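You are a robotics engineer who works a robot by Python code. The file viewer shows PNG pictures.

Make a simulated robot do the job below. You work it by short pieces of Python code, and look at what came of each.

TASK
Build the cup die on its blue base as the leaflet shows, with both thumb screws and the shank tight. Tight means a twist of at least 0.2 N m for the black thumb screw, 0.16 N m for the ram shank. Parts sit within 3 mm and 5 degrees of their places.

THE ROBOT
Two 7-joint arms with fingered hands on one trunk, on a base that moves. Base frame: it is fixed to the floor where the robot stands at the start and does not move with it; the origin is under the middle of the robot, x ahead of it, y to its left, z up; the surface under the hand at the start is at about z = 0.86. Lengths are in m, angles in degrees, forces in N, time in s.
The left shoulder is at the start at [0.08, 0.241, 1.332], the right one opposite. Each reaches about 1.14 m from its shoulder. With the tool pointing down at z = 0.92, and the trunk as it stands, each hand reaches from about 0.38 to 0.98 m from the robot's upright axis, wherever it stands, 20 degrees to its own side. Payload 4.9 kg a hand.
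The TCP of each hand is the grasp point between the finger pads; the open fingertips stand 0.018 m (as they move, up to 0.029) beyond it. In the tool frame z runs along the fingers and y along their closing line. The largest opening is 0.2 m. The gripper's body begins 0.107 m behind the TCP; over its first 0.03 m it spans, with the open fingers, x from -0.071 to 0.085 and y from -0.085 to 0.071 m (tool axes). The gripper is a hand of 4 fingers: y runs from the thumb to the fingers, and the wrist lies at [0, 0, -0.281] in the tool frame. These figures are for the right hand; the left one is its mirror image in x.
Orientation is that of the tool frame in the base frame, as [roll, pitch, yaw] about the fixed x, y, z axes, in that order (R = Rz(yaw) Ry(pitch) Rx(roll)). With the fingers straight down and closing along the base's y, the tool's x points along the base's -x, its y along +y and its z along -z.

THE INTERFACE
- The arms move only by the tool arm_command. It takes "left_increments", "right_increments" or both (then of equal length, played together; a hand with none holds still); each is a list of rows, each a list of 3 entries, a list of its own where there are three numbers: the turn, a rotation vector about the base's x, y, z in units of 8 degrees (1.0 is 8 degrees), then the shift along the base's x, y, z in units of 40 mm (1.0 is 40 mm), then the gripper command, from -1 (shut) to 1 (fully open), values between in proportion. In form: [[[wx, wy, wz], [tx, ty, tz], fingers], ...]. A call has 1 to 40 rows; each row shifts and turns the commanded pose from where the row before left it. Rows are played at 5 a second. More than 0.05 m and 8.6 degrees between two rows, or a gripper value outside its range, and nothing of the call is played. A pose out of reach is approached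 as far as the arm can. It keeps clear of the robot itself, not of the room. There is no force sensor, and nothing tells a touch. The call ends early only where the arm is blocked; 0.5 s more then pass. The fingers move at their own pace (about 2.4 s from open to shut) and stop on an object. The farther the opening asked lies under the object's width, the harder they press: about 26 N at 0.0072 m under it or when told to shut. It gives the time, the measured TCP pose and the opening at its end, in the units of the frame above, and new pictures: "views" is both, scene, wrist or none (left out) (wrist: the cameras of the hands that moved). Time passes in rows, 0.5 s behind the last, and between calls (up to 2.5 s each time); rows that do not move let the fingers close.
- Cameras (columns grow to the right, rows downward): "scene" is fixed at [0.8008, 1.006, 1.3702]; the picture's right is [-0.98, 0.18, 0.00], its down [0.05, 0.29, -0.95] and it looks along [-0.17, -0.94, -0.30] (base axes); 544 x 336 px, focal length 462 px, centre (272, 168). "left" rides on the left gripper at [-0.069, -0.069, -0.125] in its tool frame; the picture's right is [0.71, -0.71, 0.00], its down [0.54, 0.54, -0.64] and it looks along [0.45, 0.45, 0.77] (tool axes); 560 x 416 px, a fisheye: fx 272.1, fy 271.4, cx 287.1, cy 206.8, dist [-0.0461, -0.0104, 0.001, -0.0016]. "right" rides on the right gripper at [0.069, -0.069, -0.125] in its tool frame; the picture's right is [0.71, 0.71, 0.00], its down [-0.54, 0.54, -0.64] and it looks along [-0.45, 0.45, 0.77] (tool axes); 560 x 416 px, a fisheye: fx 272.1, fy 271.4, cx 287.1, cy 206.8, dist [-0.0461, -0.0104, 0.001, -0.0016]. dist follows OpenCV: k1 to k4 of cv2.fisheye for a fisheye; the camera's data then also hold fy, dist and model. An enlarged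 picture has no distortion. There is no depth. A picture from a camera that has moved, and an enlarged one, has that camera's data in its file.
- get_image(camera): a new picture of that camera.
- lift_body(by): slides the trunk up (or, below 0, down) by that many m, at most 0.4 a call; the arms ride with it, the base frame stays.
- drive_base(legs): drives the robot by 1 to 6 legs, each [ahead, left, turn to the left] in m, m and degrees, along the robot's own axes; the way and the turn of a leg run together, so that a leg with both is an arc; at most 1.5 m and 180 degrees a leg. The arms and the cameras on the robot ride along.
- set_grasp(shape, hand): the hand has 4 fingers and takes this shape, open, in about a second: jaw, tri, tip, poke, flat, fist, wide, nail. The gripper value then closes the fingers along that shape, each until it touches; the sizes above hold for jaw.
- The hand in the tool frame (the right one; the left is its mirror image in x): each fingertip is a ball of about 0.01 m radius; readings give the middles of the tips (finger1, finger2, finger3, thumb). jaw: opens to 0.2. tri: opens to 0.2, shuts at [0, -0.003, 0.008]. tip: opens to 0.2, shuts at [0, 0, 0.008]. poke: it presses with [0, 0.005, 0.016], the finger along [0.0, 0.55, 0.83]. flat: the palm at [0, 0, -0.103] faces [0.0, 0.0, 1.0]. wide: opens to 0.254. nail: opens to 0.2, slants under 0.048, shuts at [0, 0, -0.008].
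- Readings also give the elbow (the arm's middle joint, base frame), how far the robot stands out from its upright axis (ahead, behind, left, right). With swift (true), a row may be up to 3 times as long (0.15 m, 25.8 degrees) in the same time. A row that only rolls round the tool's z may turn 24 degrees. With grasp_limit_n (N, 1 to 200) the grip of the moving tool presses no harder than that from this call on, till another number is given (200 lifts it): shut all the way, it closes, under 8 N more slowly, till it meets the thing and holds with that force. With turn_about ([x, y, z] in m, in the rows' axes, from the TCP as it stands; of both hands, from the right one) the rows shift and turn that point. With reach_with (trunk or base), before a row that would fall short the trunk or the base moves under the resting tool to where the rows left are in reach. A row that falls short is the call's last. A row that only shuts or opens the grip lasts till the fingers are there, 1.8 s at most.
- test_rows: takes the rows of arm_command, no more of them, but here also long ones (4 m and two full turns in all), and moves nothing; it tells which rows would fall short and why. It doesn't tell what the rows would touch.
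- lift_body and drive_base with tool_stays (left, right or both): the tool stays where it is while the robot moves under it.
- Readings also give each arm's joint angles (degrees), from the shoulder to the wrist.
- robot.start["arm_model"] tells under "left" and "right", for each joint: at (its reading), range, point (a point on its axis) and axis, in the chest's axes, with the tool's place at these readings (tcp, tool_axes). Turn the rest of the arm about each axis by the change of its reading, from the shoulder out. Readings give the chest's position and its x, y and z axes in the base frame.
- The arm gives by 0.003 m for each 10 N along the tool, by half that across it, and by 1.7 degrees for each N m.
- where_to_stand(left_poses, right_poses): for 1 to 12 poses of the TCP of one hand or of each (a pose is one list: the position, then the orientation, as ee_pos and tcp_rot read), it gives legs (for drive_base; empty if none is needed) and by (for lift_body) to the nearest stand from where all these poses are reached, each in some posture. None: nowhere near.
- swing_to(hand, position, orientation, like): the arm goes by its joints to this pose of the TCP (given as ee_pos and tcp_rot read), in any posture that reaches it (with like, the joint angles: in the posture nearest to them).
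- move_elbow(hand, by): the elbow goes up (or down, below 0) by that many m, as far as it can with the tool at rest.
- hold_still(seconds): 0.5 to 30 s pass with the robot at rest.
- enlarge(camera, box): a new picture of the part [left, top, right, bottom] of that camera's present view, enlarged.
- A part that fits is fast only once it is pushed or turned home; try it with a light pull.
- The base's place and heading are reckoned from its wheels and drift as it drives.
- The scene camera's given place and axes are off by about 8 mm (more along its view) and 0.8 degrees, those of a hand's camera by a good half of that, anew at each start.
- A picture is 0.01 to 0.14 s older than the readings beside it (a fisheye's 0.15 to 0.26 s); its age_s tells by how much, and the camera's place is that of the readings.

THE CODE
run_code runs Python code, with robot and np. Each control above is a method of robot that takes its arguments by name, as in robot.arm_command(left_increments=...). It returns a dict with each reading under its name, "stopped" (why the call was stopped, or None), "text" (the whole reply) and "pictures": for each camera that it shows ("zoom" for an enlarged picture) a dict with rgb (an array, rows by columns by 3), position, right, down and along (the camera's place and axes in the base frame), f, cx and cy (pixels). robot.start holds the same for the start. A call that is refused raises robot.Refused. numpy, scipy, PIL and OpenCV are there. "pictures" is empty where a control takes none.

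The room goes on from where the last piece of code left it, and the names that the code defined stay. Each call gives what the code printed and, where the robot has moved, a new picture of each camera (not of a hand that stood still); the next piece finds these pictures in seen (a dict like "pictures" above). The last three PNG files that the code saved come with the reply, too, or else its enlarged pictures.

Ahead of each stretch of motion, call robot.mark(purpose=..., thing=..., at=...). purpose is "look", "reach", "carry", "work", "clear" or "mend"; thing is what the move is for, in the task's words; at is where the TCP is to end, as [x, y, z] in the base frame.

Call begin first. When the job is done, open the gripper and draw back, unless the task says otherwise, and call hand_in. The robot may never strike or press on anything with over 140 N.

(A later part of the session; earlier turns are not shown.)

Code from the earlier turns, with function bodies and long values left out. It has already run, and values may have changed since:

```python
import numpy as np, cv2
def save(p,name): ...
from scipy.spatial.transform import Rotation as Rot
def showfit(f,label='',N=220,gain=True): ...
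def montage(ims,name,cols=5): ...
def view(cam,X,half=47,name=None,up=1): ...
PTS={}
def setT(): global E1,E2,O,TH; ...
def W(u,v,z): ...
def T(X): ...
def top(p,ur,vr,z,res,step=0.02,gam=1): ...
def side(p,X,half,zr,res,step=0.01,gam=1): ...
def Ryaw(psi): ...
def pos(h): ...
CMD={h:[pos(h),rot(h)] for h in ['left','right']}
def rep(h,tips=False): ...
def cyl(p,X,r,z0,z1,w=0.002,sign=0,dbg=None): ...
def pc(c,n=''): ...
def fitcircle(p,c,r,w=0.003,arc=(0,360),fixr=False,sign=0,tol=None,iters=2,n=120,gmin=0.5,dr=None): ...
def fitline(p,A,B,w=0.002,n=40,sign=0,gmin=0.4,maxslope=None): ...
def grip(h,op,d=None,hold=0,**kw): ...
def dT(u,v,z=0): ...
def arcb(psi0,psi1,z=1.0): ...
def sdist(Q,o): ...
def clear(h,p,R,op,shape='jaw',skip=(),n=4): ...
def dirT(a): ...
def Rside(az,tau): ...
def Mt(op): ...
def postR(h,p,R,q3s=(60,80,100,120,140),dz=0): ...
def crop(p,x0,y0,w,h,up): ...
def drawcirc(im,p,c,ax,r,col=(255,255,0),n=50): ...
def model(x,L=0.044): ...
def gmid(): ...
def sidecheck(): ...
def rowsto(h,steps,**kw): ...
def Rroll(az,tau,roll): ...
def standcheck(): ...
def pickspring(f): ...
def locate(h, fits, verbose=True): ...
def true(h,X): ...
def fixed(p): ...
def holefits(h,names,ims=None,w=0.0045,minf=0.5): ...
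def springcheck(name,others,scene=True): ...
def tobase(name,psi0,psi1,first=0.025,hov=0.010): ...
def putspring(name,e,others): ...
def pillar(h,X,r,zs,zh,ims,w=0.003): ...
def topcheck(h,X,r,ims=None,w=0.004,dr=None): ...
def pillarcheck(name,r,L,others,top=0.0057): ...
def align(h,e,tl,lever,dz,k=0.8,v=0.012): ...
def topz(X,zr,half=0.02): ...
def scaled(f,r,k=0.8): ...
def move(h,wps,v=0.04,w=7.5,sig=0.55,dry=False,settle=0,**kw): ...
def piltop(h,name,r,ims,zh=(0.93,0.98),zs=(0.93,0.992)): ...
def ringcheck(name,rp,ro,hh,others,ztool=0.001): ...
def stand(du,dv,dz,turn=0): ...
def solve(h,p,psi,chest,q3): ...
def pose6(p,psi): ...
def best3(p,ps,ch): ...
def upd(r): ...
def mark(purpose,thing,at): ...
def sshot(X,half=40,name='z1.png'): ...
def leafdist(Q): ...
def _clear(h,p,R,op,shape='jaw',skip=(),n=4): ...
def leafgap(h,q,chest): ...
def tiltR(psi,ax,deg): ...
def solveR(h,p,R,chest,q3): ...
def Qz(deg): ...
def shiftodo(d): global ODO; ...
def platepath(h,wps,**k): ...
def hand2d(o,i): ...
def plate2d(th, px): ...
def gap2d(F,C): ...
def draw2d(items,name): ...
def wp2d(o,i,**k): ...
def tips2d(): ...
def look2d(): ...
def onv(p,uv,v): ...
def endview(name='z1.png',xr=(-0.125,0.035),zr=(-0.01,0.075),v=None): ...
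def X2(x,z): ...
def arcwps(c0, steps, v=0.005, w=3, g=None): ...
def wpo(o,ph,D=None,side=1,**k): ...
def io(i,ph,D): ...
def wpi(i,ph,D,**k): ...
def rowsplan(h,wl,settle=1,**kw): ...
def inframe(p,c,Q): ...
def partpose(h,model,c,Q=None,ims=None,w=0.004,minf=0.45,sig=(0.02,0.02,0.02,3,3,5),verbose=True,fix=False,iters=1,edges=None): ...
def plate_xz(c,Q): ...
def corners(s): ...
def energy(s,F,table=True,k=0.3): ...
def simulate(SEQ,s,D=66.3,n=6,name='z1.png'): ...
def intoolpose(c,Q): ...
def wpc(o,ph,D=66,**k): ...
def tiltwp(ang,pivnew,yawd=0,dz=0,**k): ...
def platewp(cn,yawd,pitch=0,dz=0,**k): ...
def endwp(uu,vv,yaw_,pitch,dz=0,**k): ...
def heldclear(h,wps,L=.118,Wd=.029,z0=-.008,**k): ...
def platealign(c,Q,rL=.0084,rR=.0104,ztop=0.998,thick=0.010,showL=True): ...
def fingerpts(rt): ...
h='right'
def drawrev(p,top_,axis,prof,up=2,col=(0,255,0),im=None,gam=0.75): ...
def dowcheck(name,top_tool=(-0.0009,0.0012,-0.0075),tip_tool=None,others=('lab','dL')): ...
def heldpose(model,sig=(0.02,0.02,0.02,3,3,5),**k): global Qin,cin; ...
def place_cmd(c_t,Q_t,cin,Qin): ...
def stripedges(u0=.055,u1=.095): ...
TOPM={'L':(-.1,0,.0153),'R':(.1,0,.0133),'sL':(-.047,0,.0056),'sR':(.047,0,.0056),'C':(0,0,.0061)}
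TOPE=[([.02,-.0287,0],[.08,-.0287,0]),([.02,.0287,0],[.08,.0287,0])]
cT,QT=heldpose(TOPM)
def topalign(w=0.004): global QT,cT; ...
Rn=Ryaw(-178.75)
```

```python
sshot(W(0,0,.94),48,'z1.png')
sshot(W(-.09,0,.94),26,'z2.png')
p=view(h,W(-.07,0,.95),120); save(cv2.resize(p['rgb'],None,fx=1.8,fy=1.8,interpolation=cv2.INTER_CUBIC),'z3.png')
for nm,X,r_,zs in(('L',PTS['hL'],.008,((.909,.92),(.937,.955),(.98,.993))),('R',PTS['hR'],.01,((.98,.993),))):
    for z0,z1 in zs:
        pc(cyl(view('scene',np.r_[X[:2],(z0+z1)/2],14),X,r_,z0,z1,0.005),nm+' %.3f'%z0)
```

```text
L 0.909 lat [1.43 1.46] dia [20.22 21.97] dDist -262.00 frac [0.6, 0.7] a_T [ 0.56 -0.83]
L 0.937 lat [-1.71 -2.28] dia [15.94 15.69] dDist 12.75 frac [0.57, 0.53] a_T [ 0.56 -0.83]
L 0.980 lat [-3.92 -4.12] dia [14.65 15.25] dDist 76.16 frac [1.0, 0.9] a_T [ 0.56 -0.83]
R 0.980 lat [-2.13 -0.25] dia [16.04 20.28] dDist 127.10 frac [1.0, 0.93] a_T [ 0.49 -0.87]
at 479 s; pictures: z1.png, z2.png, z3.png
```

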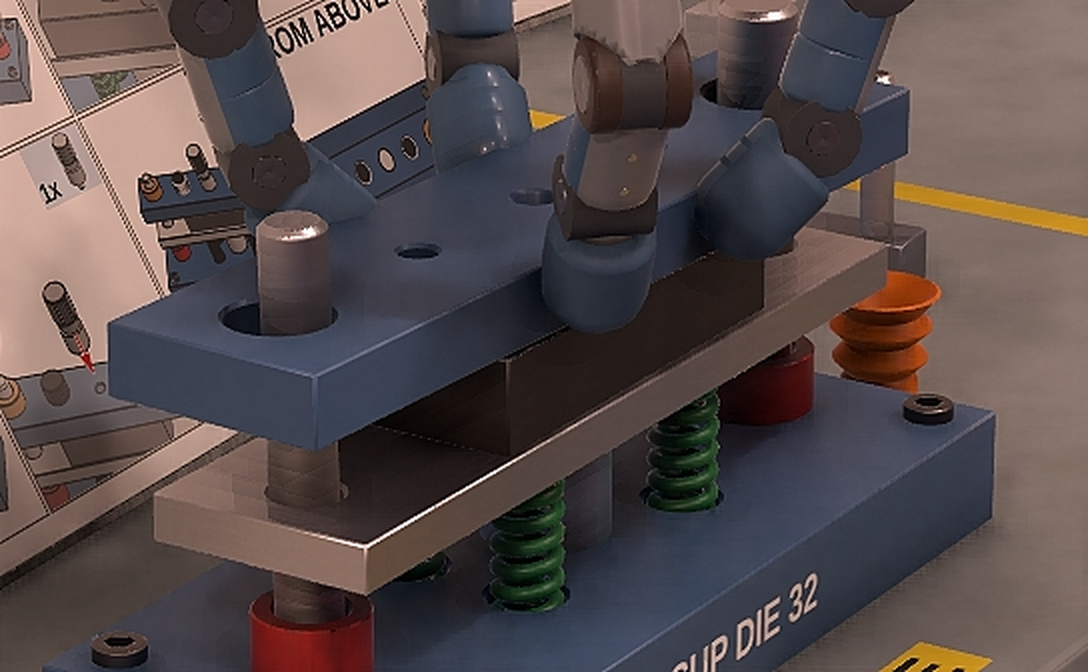

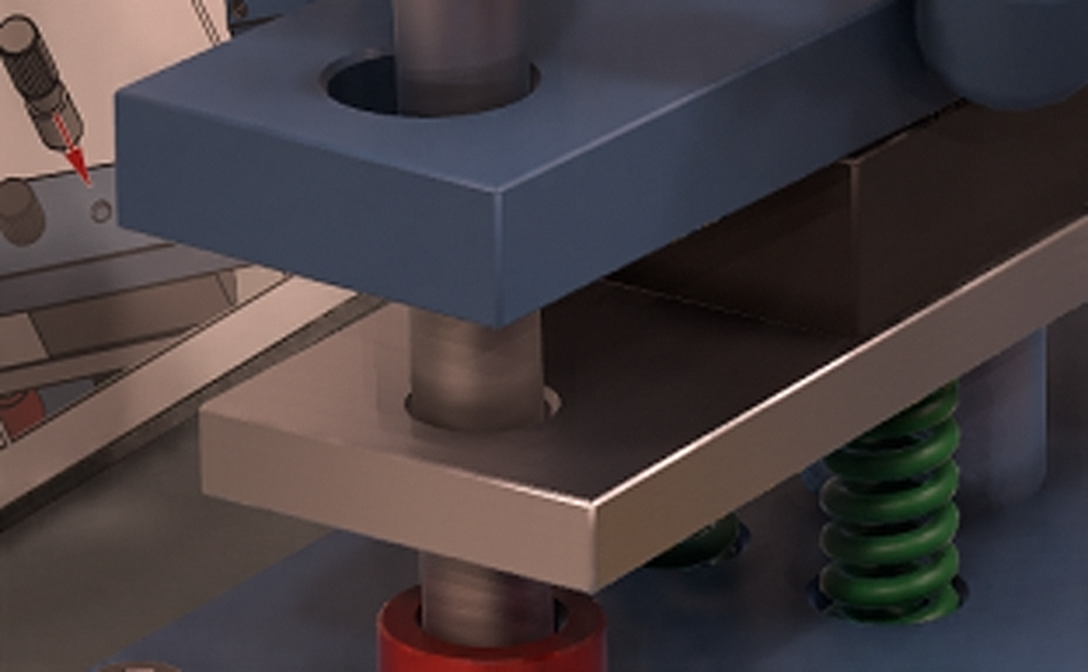

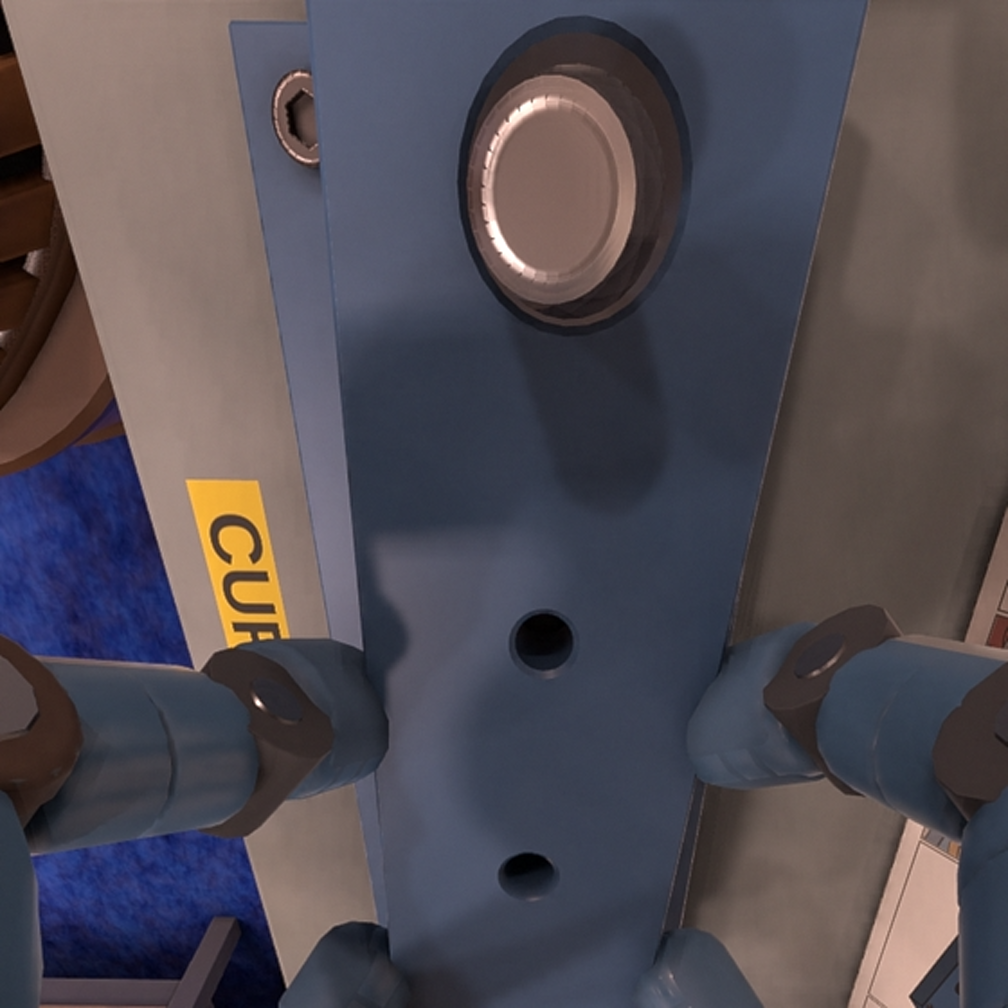

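```python
r=grip(h,0.112,hold=0)
move(h,[dict(d=(0,0,-.004))],sig=.2,settle=2); rep(h,True)
topalign(0.005)
sshot(W(0,0,.94),48,'z3.png')
```

```text
t 481.3 right [ 0.5602 -0.132   0.9709] T [ -3.4   0.  970.9] rpy [-179.9, 0.0, 1.4] psi -178.6 open 0.1118 cmd-meas [-0.7 -4.8 -1.4] [-0.1  -0.   -0.15]
   q [-0.7, 102.0, 108.8, 138.0, 95.9, 68.7, 132.0] elbow [0.8066, 0.1572, 1.4066] chest z 1.328
   tips [[65.0, -0.8, 7.3], [0.2, 65.5, 7.4], [-67.1, 0.8, 7.7], [0.1, -64.6, 8.1]]
centre T [ -5.04   1.36 975.47] yaw 177.18 long-axis rise 0.00 cross rise -0.33 from TCP (T axes) [-1.64  1.31  4.57]
    [('R', 26.55, 0.64, 0.5), ('sL', 11.31, 0.64, 0.2), ('sR', 11.32, 0.69, 0.4), ('C', 11.99, 0.64, 0.5)] [0, 1] [-0.6  0.7  0.3  0.1]
in hand: centre (along,across,up) [ 1.64 -1.31  4.57] yaw -2.86 rise-along -0.07 rise-across -0.40
   tips in part frame [[47.0, -41.7, -12.1], [-45.5, -47.4, -12.4], [-52.0, 45.7, -12.0], [41.7, 49.1, -12.3]]
pilL [-102.4     3.79  998.  ] 12.53 0.77 hole-pillar L [-2.52  2.49]
pilR [ 9.743e+01 -5.600e-01  9.980e+02] 16.27 0.53 hole-pillar R [-2.59 -3.01]
at 481 s; pictures: scene, right, z1.png, z2.png, z3.png
```

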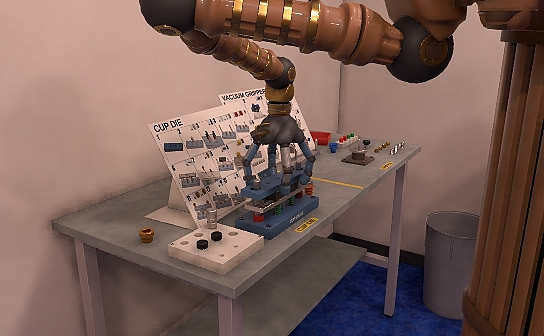

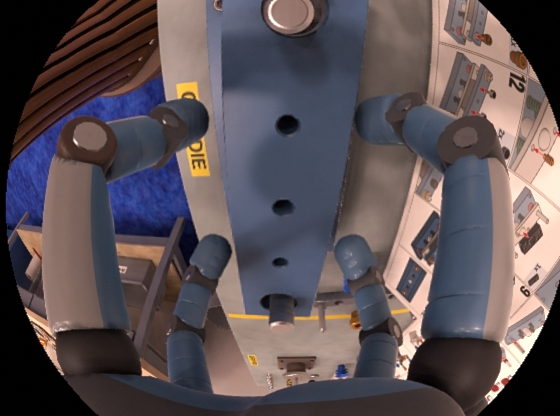

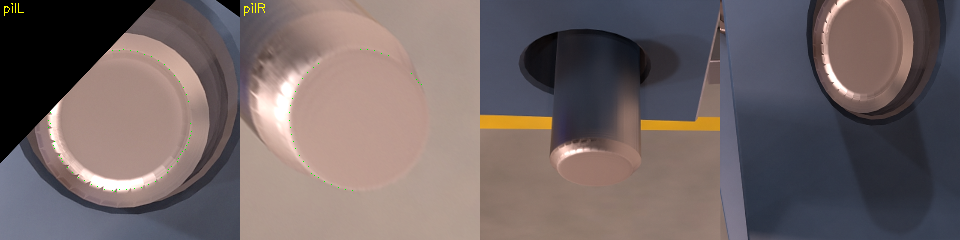

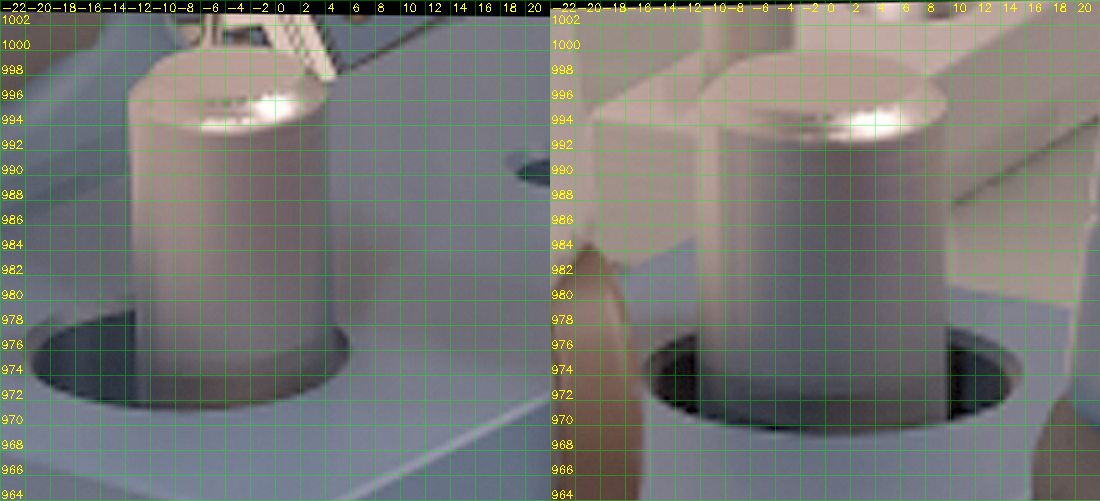

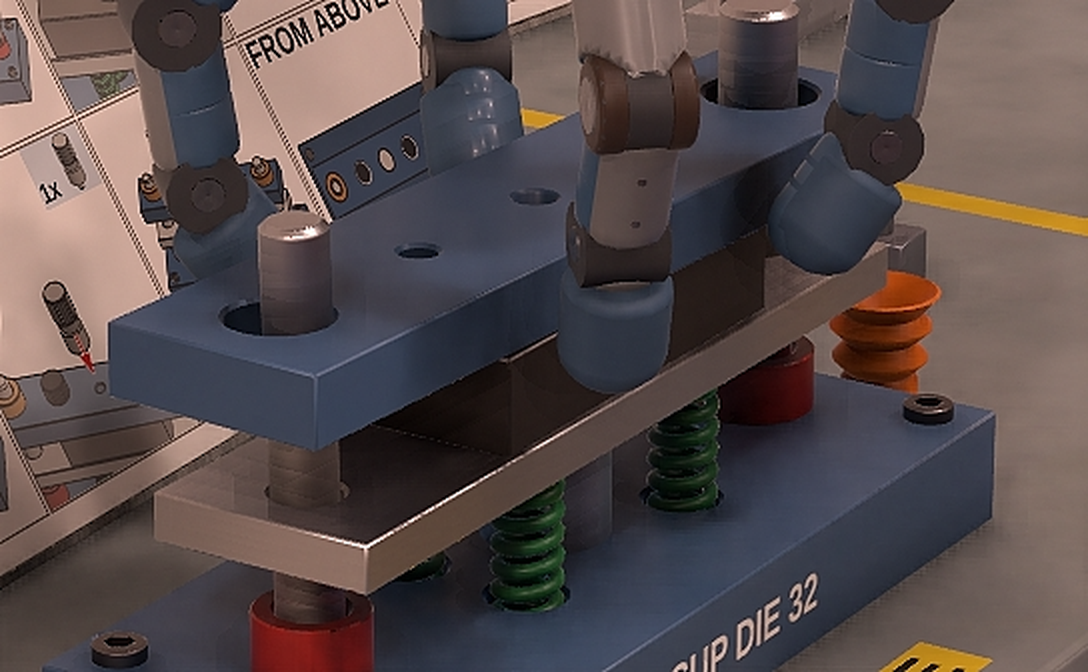

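```python
p=view(h,W(-.085,-.055,.885),90)
save(top(p,(-.15,-.02),(-.115,-.01),.8904,0.00012,0.005,0.7),'z1.png')
l=fitline(p,W(-.125,-.054,.8904),W(-.06,-.054,.8904),0.004,maxslope=0.05); print('base front',(T(l['A'])*1e3).round(2),(T(l['B'])*1e3).round(2),l['frac'])
p2=view(h,W(0,-.086,.8605),70); save(top(p2,(-.07,.07),(-.115,-.06),.8605,0.00012,0.005,0.7),'z2.png')
F=holefits(h,['lab'])
for x in F: print('lab',(T(x[1])*1e3).round(2),(T(x[2])*1e3).round(2))
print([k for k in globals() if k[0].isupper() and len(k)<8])
```

```text
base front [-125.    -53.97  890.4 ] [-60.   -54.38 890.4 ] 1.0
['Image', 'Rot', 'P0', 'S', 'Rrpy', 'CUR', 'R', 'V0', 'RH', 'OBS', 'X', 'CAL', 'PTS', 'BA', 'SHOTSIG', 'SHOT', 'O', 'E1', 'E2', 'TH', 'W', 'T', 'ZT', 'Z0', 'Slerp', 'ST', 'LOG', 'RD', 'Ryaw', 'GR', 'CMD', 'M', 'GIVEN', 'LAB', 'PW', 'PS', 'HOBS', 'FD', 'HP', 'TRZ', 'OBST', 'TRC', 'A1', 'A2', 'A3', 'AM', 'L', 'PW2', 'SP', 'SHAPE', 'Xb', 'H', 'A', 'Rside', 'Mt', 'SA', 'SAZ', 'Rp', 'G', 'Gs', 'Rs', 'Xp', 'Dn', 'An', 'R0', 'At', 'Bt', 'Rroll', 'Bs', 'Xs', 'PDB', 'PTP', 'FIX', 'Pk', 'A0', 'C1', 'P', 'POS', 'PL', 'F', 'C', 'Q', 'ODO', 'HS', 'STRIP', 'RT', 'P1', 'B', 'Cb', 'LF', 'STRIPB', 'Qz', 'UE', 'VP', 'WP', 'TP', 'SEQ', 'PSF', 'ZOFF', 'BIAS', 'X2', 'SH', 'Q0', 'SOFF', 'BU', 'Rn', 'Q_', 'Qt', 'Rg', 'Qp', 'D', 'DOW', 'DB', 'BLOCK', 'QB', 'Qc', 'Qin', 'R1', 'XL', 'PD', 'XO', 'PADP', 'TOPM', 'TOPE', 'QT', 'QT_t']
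at 481 s; pictures: z1.png, z2.png
```

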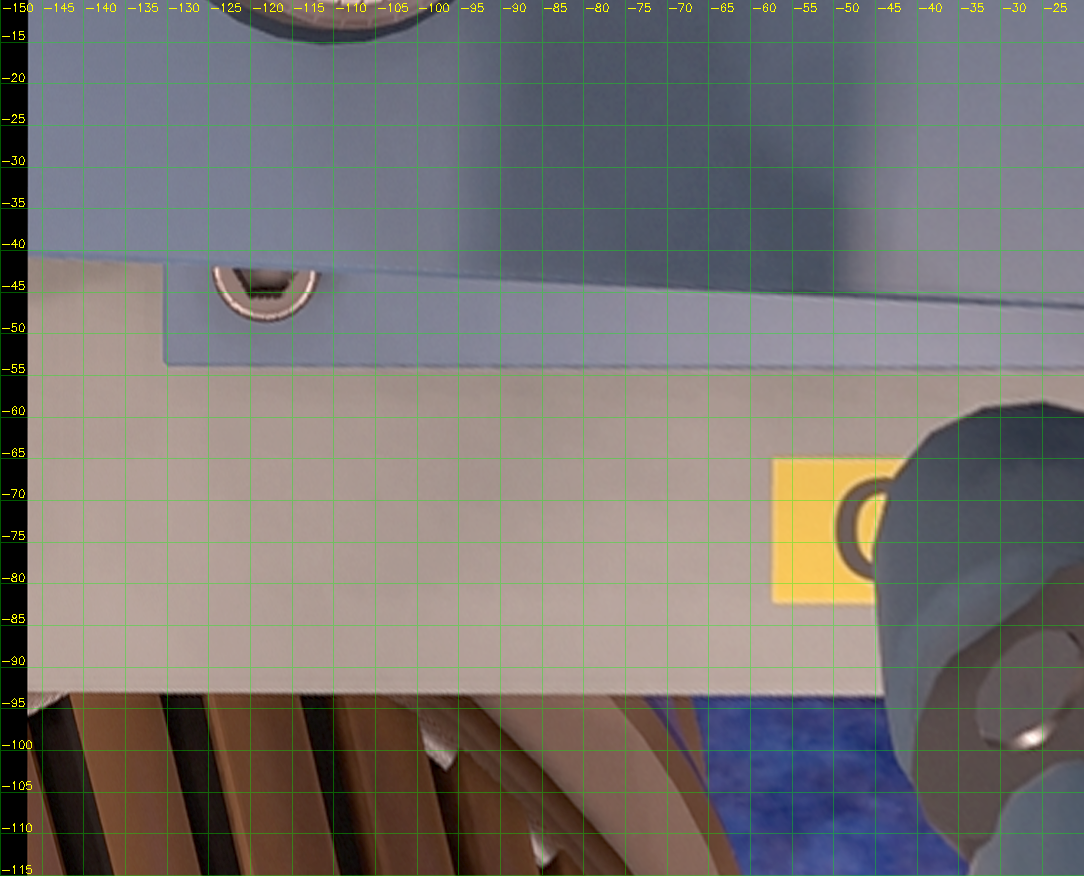

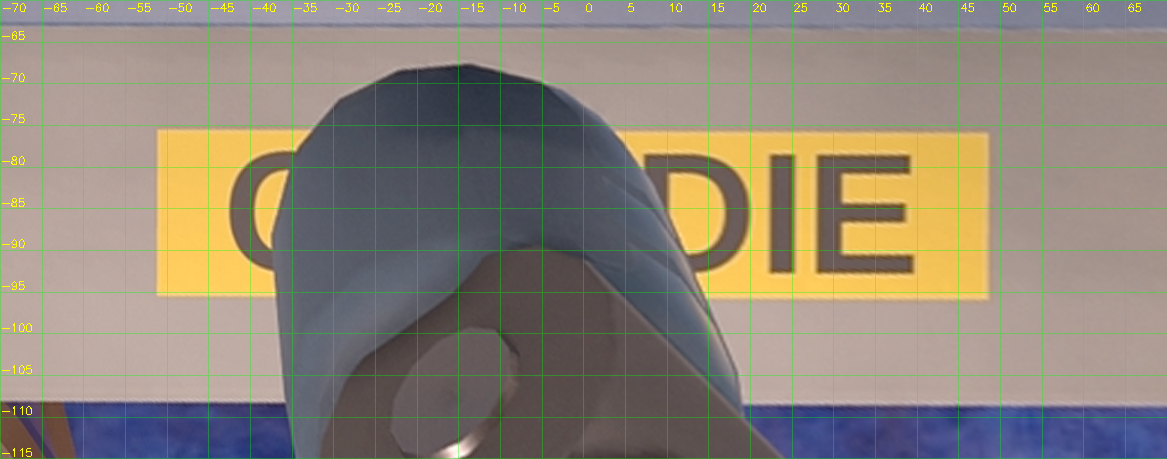

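```python
a=[]
for X in (W(-.118,.02875,.928),W(-.118,-.02875,.928),W(.118,-.02875,.928),W(-.0585,-.0278,.946)):
    ps=view('scene',X,8); a.append(side(ps,X,0.009,(X[2]-.014,X[2]+.016),0.00006,0.002,0.6))
montage(a,'z1.png')
a=[]
for k in('sFL','sFR'):
    X=PTS[k]; ps=view('scene',X+[0,0,.012],12); a.append(side(ps,X,0.016,(.883,.925),0.00007,0.002,0.6))
X=PTS['hL']; ps=view('scene',X+[0,0,.02],14); a.append(side(ps,X,0.016,(.883,.925),0.00007,0.002,0.6))
montage(a,'z2.png')
```

```text
at 481 s; pictures: z1.png, z2.png
```

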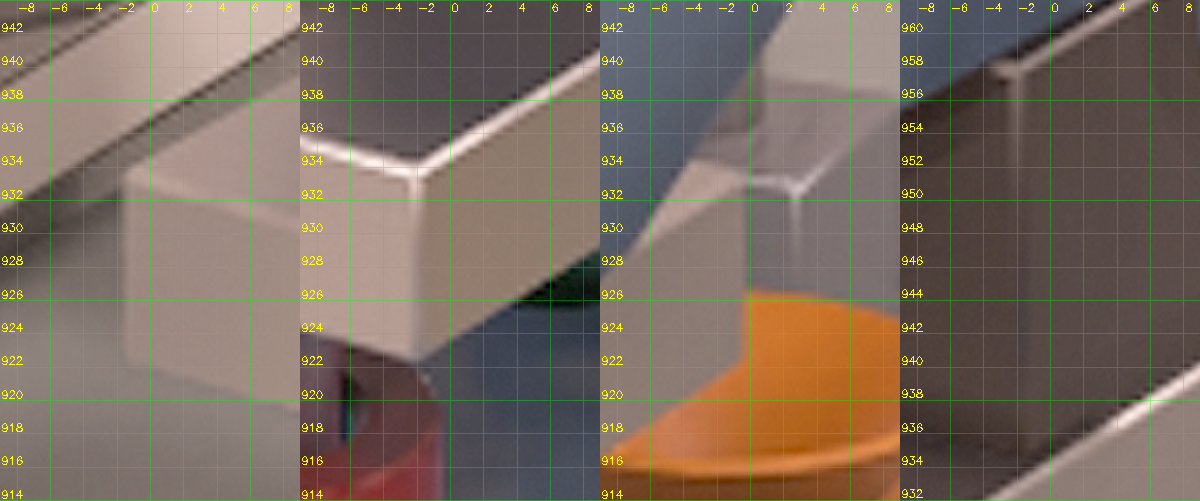

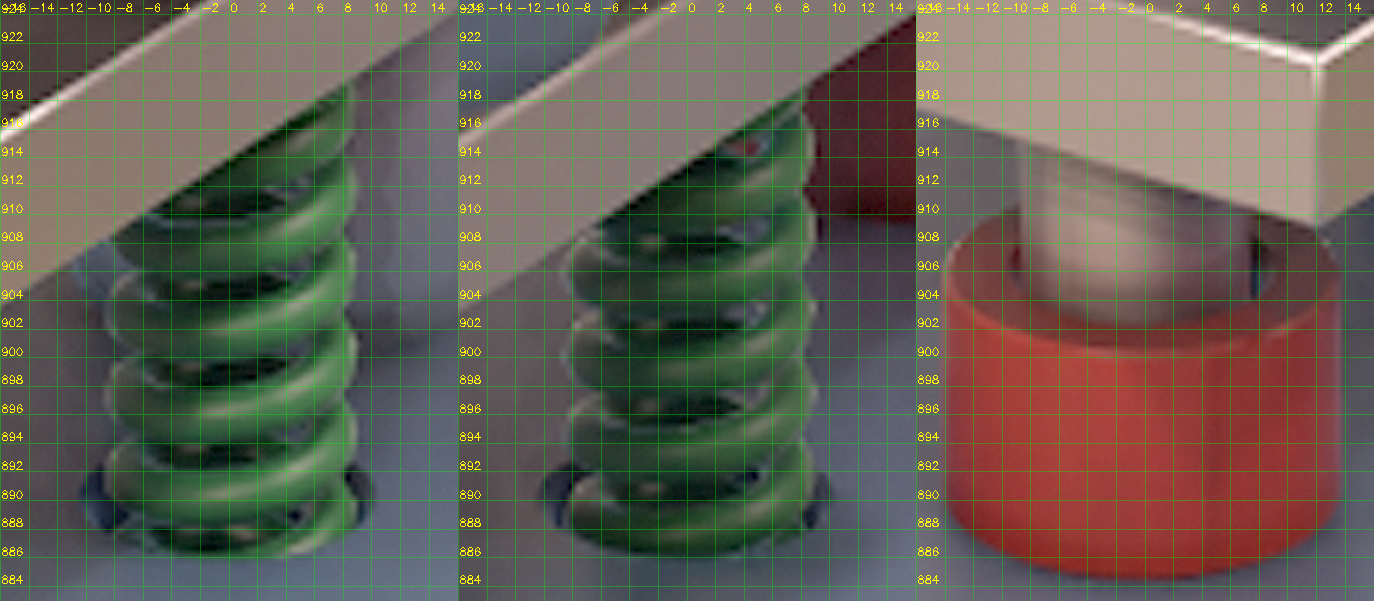

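```python
Rn=Rot.from_euler('z',-1.9,degrees=True).as_matrix()@CMD[h][1]
move(h,[dict(d=dT(-.001,.0008,.001),R=Rn,g=.1)],sig=.2)
r=grip(h,0.06,hold=2,grasp_limit_n=14); rep(h,True)
rowsto(h,[((0,0,.002),.06),((0,0,.0015),.06),((0,0,0),.06),((0,0,0),.06)]); rep(h,True)
topalign(0.006)
```

```text
t 483.9 right [ 0.5592 -0.1327  0.9744] T [-2.200e+00 -2.000e-01  9.744e+02] rpy [179.8, 0.0, -0.4] psi 179.6 open 0.0779 cmd-meas [ 1.6 -3.9 -3.9] [ 0.2  -0.   -0.25]
   q [-0.9, 102.2, 108.6, 138.0, 95.7, 68.5, 133.8] elbow [0.8072, 0.1599, 1.4073] chest z 1.3282
   tips [[46.1, 4.1, 6.2], [5.1, 43.7, 6.2], [-41.6, -3.3, 6.5], [-0.2, -43.5, 6.1]]
t 485.3 right [ 0.56   -0.132   0.9742] T [-3.300e+00 -1.000e-01  9.742e+02] rpy [179.8, 0.2, 0.2] psi -179.8 open 0.0707 cmd-meas [ 0.8 -4.6 -0.2] [ 0.2  -0.2  -0.85]
   q [-1.1, 102.2, 108.5, 138.1, 95.4, 68.5, 133.5] elbow [0.8074, 0.1588, 1.4114] chest z 1.3275
   tips [[41.7, 9.3, 6.0], [8.2, 41.2, 6.4], [-38.1, -7.0, 6.2], [0.4, -40.3, 5.7]]
centre T [ -7.9    2.49 975.85] yaw 176.93 long-axis rise -0.23 cross rise -0.42 from TCP (T axes) [-4.64  2.59  1.65]
    [('sL', 11.24, 0.66, 0.4), ('sR', 11.34, 0.62, 0.4), ('C', 11.75, 0.64, 0.8)] [1] [-0.1  0. ]
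in hand: centre (along,across,up) [ 4.68 -2.5   1.67] yaw -1.90 rise-along 0.05 rise-across -0.41
   tips in part frame [[19.3, -32.9, -7.9], [-26.9, -33.3, -8.3], [-27.8, 33.5, -7.6], [23.1, 31.5, -7.2]]
pilL [-103.48    5.12  998.  ] 13.22 0.47 hole-pillar L [-4.27  2.72]
pilR [ 95.16  -2.32 998.  ] 15.88 0.43 hole-pillar R [-3.2  -0.54]
at 485 s; pictures: scene, right, z1.png, z2.png
```

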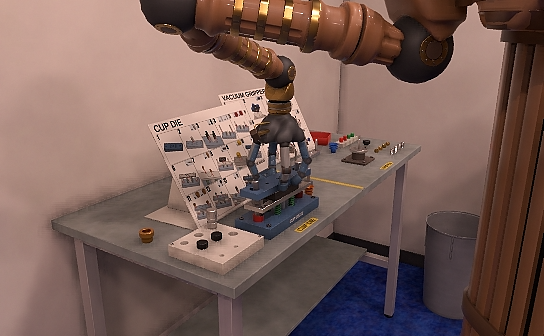

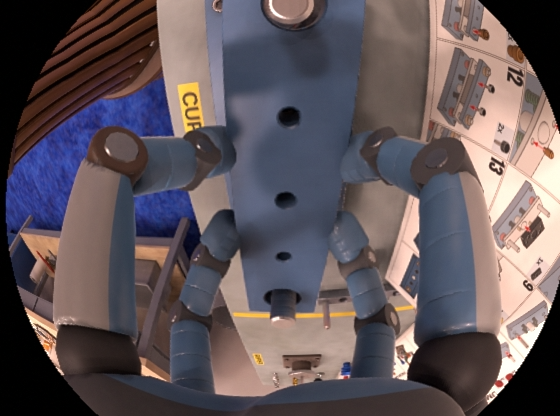

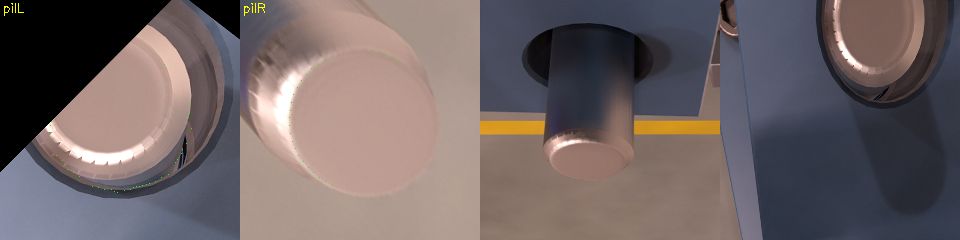

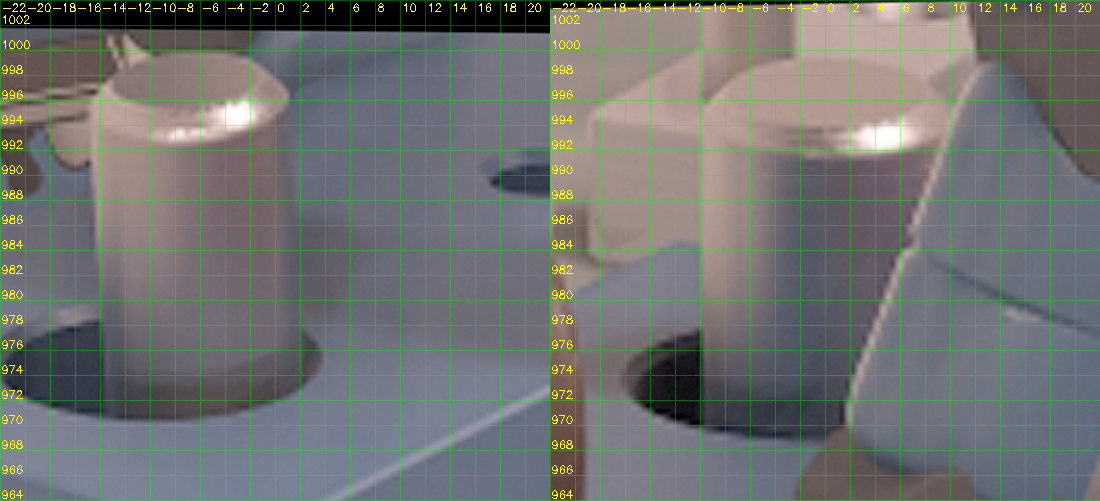

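```python
Rn=Rot.from_euler('z',3.6,degrees=True).as_matrix()@CMD[h][1]
move(h,[dict(d=dT(.0055,-.001,.001),R=Rn,v=.0015,w=1)],sig=.4,settle=3); rep(h,True)
cT=cT+dT(.005,-.001,0); QT=Qz(179)
topalign(0.007)
```

```text
t 487.0 right [ 0.557  -0.1362  0.9757] T [1.900e+00 6.000e-01 9.757e+02] rpy [179.9, 0.0, 2.8] psi -177.2 open 0.0682 cmd-meas [-0.8 -3.7 -0.7] [0.1  0.01 0.15]
   q [-0.3, 102.1, 108.3, 138.0, 95.6, 68.9, 130.0] elbow [0.8069, 0.1554, 1.4093] chest z 1.3272
   tips [[41.3, 9.8, 5.8], [8.1, 39.2, 5.5], [-37.3, -9.3, 5.8], [0.1, -41.2, 7.1]]
centre T [ -3.9    3.04 977.23] yaw 177.53 long-axis rise -0.86 cross rise 0.01 from TCP (T axes) [-5.75  2.42  1.53]
    [('sL', 11.23, 0.62, 0.3), ('sR', 11.34, 0.68, 0.4), ('C', 11.74, 0.7, 0.9)] [0, 1] [-0.2  0.2 -0.1 -0. ]
in hand: centre (along,across,up) [ 5.68 -2.56  1.54] yaw -3.90 rise-along -0.79 rise-across 0.08
   tips in part frame [[18.9, -32.4, -7.0], [-25.4, -32.7, -7.3], [-27.7, 33.7, -7.8], [21.4, 33.1, -8.4]]
pilL [-102.64    4.67  998.  ] 12.82 0.5 hole-pillar L [-1.15  2.68]
pilR [100.2   -1.17 998.  ] 16.46 0.55 hole-pillar R [-4.2  -0.09]
at 487 s; pictures: scene, right, z1.png, z2.png
```

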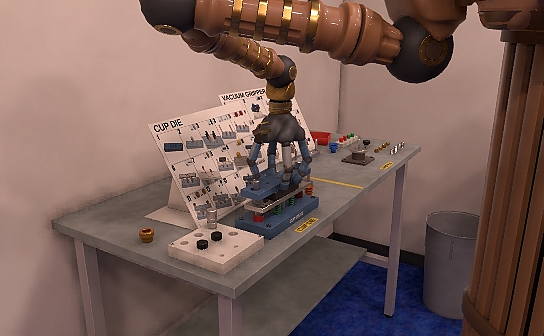

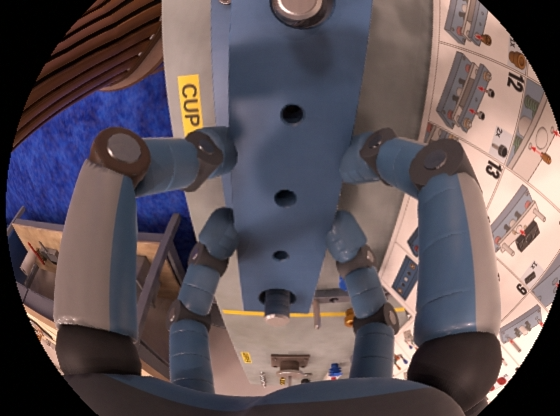

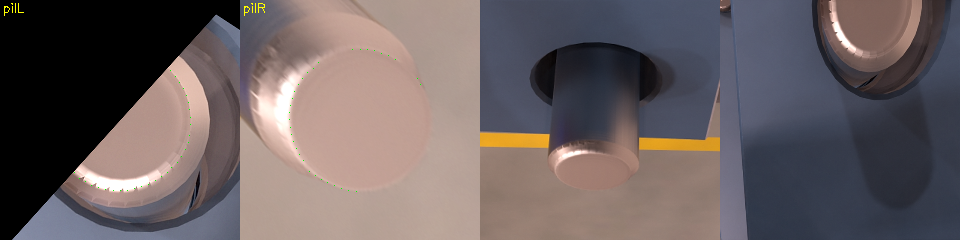

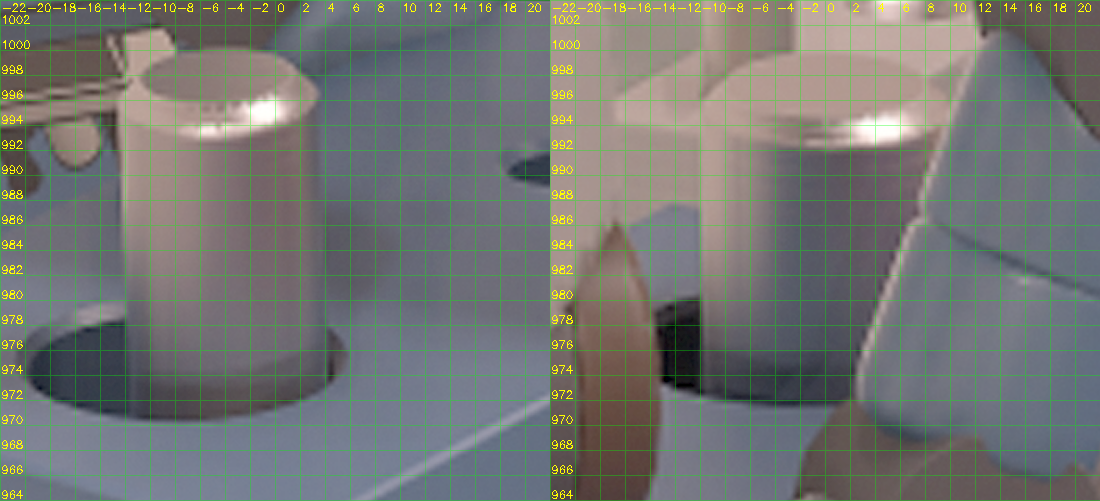

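```python
Rn=Rot.from_rotvec(E2*np.radians(0.6)).as_matrix()@Rot.from_euler('z',2.3,degrees=True).as_matrix()@CMD[h][1]
move(h,[dict(d=dT(.003,-.0025,.0025),R=Rn,v=.0015,w=.8)],sig=.4,settle=3); rep(h,True)
cT=cT+dT(.003,-.0025,.002); QT=Qz(179.7)
topalign(0.006)
```

```text
t 488.7 right [ 0.5535 -0.1363  0.977 ] T [  4.3  -1.8 977. ] rpy [179.9, -0.4, 5.0] psi -175.0 open 0.0677 cmd-meas [-1.1 -4.   0.5] [ 0.5  -0.01  0.25]
   q [0.4, 102.2, 108.0, 138.3, 95.5, 69.4, 127.0] elbow [0.8098, 0.1485, 1.4102] chest z 1.3271
   tips [[41.3, 9.8, 5.8], [6.9, 39.2, 5.7], [-37.3, -9.3, 5.8], [0.1, -41.2, 7.1]]
centre T [-1.8800e+00  5.0000e-02  9.7904e+02] yaw 179.48 long-axis rise -0.44 cross rise -0.37 from TCP (T axes) [-6.22  1.89  2.04]
    [('sL', 11.28, 0.68, 0.2), ('sR', 11.26, 0.72, 0.3), ('C', 11.9, 0.68, 0.8)] [0, 1] [-1.1  0.2 -0.2 -0.4]
in hand: centre (along,across,up) [ 6.1  -2.29  2.01] yaw -4.15 rise-along -0.68 rise-across -0.03
   tips in part frame [[18.7, -32.6, -7.6], [-26.6, -32.3, -8.0], [-28.3, 33.3, -8.1], [20.9, 32.9, -8.8]]
pilL [-101.87    3.68  998.  ] 13.12 0.29 hole-pillar L [-0.01 -2.73]
pilR [ 9.801e+01 -7.700e-01  9.980e+02] 16.38 0.59 hole-pillar R [ 0.1 -0.1]
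at 489 s; pictures: scene, right, z1.png, z2.png
```

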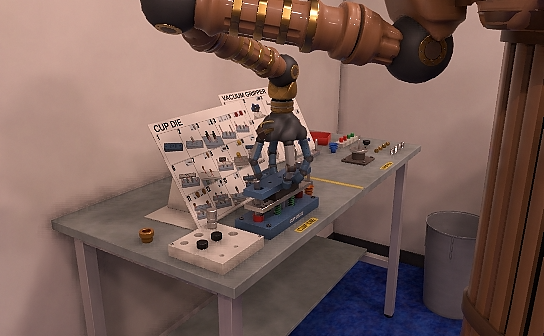

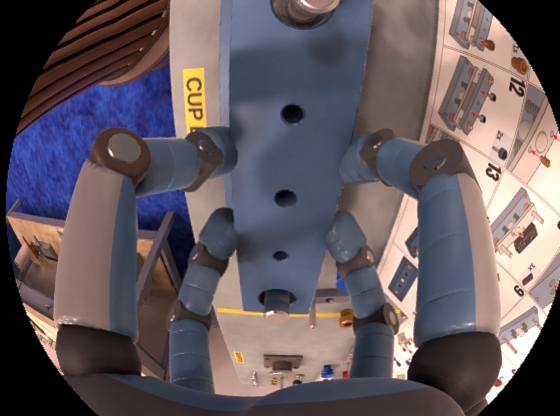

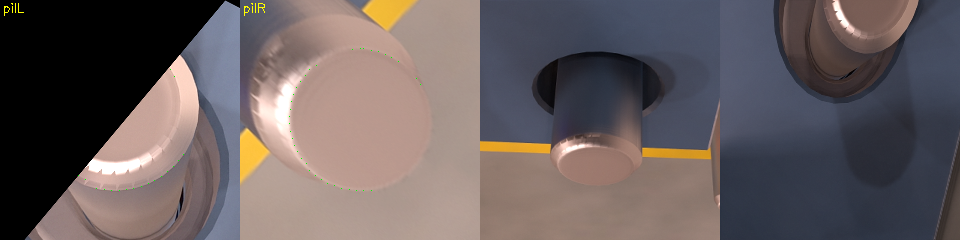

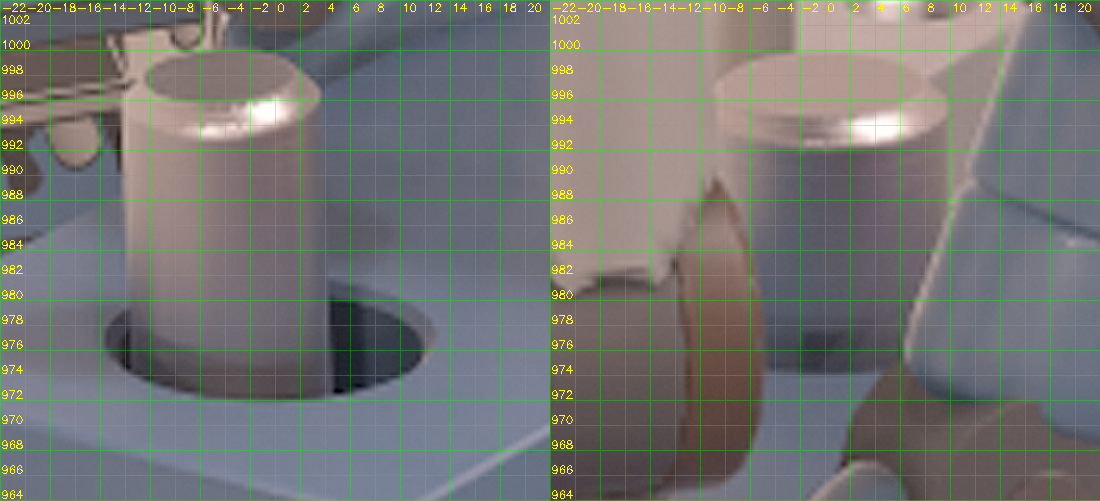

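```python
Rn=Rot.from_euler('z',2.2,degrees=True).as_matrix()@CMD[h][1]
move(h,[dict(d=dT(.0022,-.0024,0),R=Rn,v=.0015,w=.8)],sig=.4,settle=3); rep(h,True)
cT=cT+dT(.002,-.0024,0); QT=Qz(181)
topalign(0.006)
```

```text
t 490.4 right [ 0.5499 -0.1362  0.9764] T [  6.8  -4.5 976.4] rpy [-179.7, -0.1, 6.9] psi -173.1 open 0.066 cmd-meas [-0.8 -4.1  1.1] [ 0.14 -0.34  0.55]
   q [0.7, 102.1, 107.9, 138.3, 95.1, 69.6, 124.8] elbow [0.8072, 0.1483, 1.4089] chest z 1.3271
   tips [[40.8, 10.0, 6.4], [6.9, 39.2, 5.7], [-36.9, -9.0, 5.3], [0.1, -41.2, 7.1]]
centre T [-4.7000e-01 -2.5700e+00  9.7951e+02] yaw -179.25 long-axis rise 1.16 cross rise -1.39 from TCP (T axes) [-7.22  1.94  3.11]
    [('sL', 11.43, 0.65, 0.9), ('sR', 11.09, 0.75, 2.5), ('C', 11.88, 0.67, 1.2)] [0, 1] [-1.  -3.1 -1.1 -1.4]
in hand: centre (along,across,up) [ 7.02 -2.62  3.08] yaw -4.78 rise-along 0.89 rise-across -1.56
   tips in part frame [[17.3, -31.7, -10.6], [-27.4, -32.1, -9.2], [-29.7, 32.9, -7.0], [19.3, 33.7, -9.6]]
pilL [-1.0076e+02 -6.9000e-01  9.9800e+02] 12.56 0.57 hole-pillar L [ 0.32 -3.19]
pilR [ 9.757e+01 -1.300e-01  9.980e+02] 16.29 0.57 hole-pillar R [ 1.93 -1.14]
at 490 s; pictures: scene, z1.png, z2.png
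```

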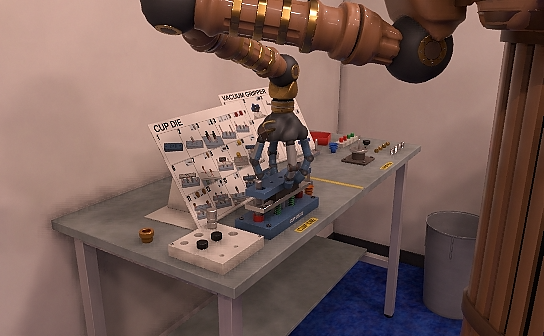

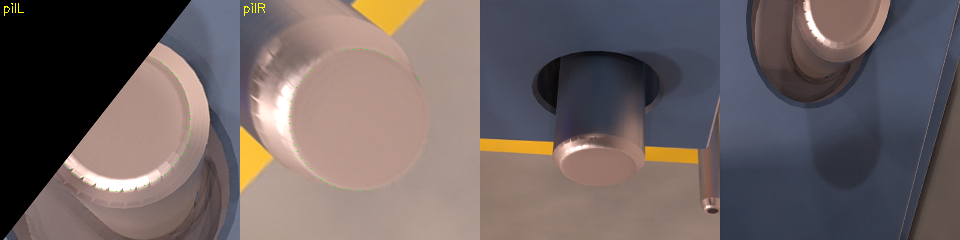

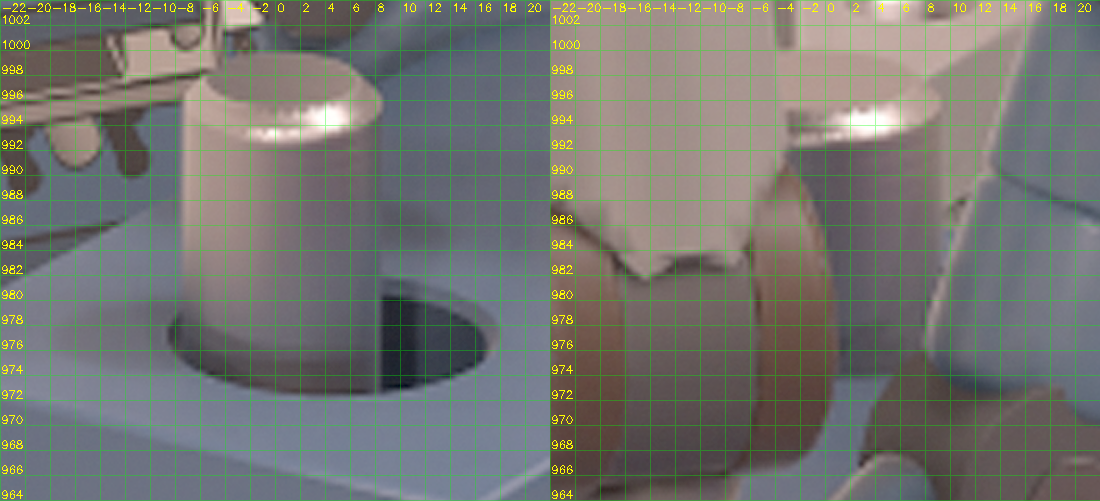

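```python
Rn=Rot.from_euler('z',-1.9,degrees=True).as_matrix()@CMD[h][1]
move(h,[dict(d=dT(-.0015,.0024,-.0005),R=Rn,v=.0015,w=.9)],sig=.4,settle=3); rep(h,True)
r=upd(robot.get_image(camera='right'))
cT=W(-.001,0,.978); QT=Qz(179.7)
topalign(0.004)
```

```text
t 491.9 right [ 0.5529 -0.1351  0.977 ] T [  3.9  -3.1 977. ] rpy [-179.9, -0.2, 5.7] psi -174.3 open 0.066 cmd-meas [-1.  -5.8 -0. ] [ 0.32 -0.22 -0.15]
   q [0.4, 102.2, 107.9, 138.2, 95.3, 69.4, 126.3] elbow [0.8057, 0.1522, 1.4117] chest z 1.3271
   tips [[40.8, 10.0, 6.4], [6.9, 39.2, 5.7], [-36.9, -9.0, 5.3], [0.1, -41.2, 7.1]]
centre T [ -2.19  -1.2  978.21] yaw -179.94 long-axis rise -0.29 cross rise -0.08 from TCP (T axes) [-6.08  1.9   1.21]
    [('sL', 11.26, 0.69, 0.4), ('sR', 11.3, 0.73, 0.2), ('C', 11.65, 0.66, 1.2)] [0, 1] [-0.3  0.1 -0.1 -0. ]
in hand: centre (along,across,up) [ 5.92 -2.36  1.19] yaw -4.28 rise-along -0.50 rise-across -0.02
   tips in part frame [[18.4, -32.3, -7.4], [-26.4, -32.3, -7.1], [-28.1, 32.8, -6.7], [20.9, 33.1, -8.1]]
pilL [-1.0189e+02  3.2000e-01  9.9800e+02] 12.68 0.53 hole-pillar L [-0.3  -1.62]
pilR [ 97.29  -1.04 998.  ] 16.33 0.58 hole-pillar R [ 0.51 -0.05]
at 492 s; pictures: scene, z1.png, z2.png
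```

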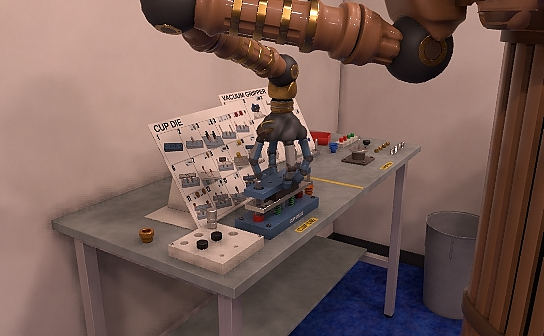

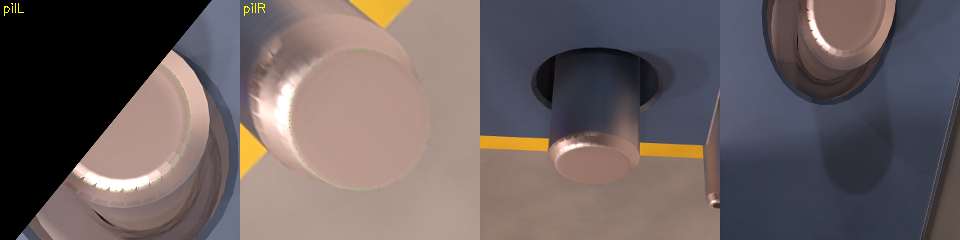

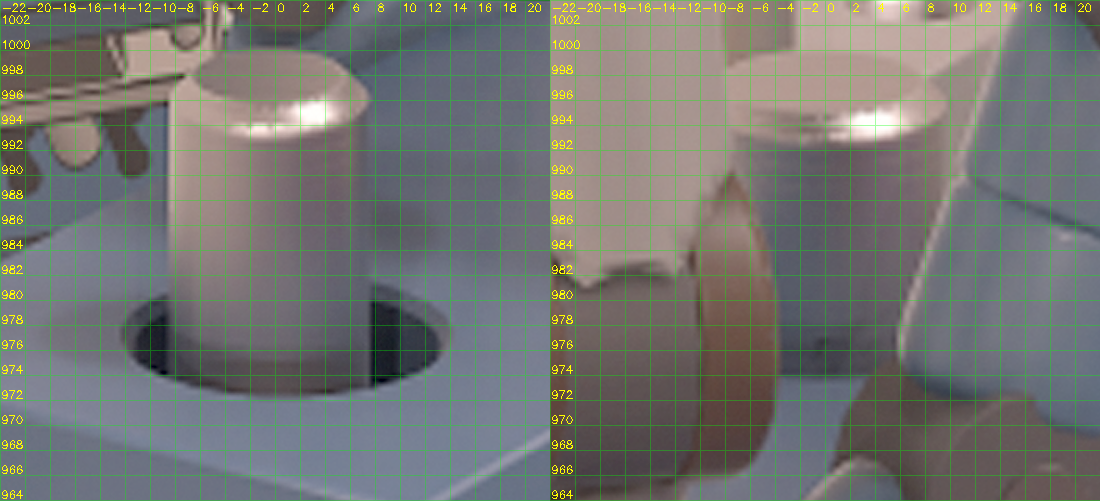

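```python
Rn=Rot.from_euler('z',-0.5,degrees=True).as_matrix()@CMD[h][1]
move(h,[dict(d=dT(0,.0007,-.001),R=Rn),dict(d=(0,0,-.0015),v=.001)],sig=.3,settle=3); rep(h,True)
r=upd(robot.get_image(camera='right'))
topalign(0.004)
```

```text
t 493.2 right [ 0.553  -0.1373  0.976 ] T [  5.4  -1.5 976. ] rpy [-179.6, -0.6, 5.2] psi -174.8 open 0.0657 cmd-meas [-0.6 -4.  -1.5] [-0.02  0.15 -0.15]
   q [0.9, 102.1, 108.2, 137.9, 95.3, 69.6, 126.8] elbow [0.8072, 0.1446, 1.4066] chest z 1.3272
   tips [[40.8, 10.0, 6.4], [8.9, 39.6, 5.6], [-38.2, -8.8, 5.7], [0.1, -41.2, 7.1]]
centre T [-5.2000e-01  1.7000e-01  9.7736e+02] yaw 179.61 long-axis rise 0.06 cross rise -0.26 from TCP (T axes) [-5.93  1.69  1.36]
    [('sL', 11.24, 0.75, 1.0), ('sR', 11.31, 0.72, 0.7), ('C', 11.7, 0.71, 2.6)] [0, 1] [-0.4 -0.2 -0.2 -0.2]
in hand: centre (along,across,up) [ 5.82 -2.08  1.28] yaw -4.23 rise-along -0.66 rise-across -0.17
   tips in part frame [[18.5, -32.5, -7.6], [-25.0, -34.1, -7.3], [-29.1, 33.3, -7.2], [21.1, 32.8, -8.0]]
pilL [-100.67    1.2   998.  ] 12.69 0.53 hole-pillar L [ 0.15 -0.34]
pilR [ 9.933e+01 -1.000e-01  9.980e+02] 16.41 0.57 hole-pillar R [ 0.15 -0.4 ]
at 493 s; pictures: scene, z1.png, z2.png
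```

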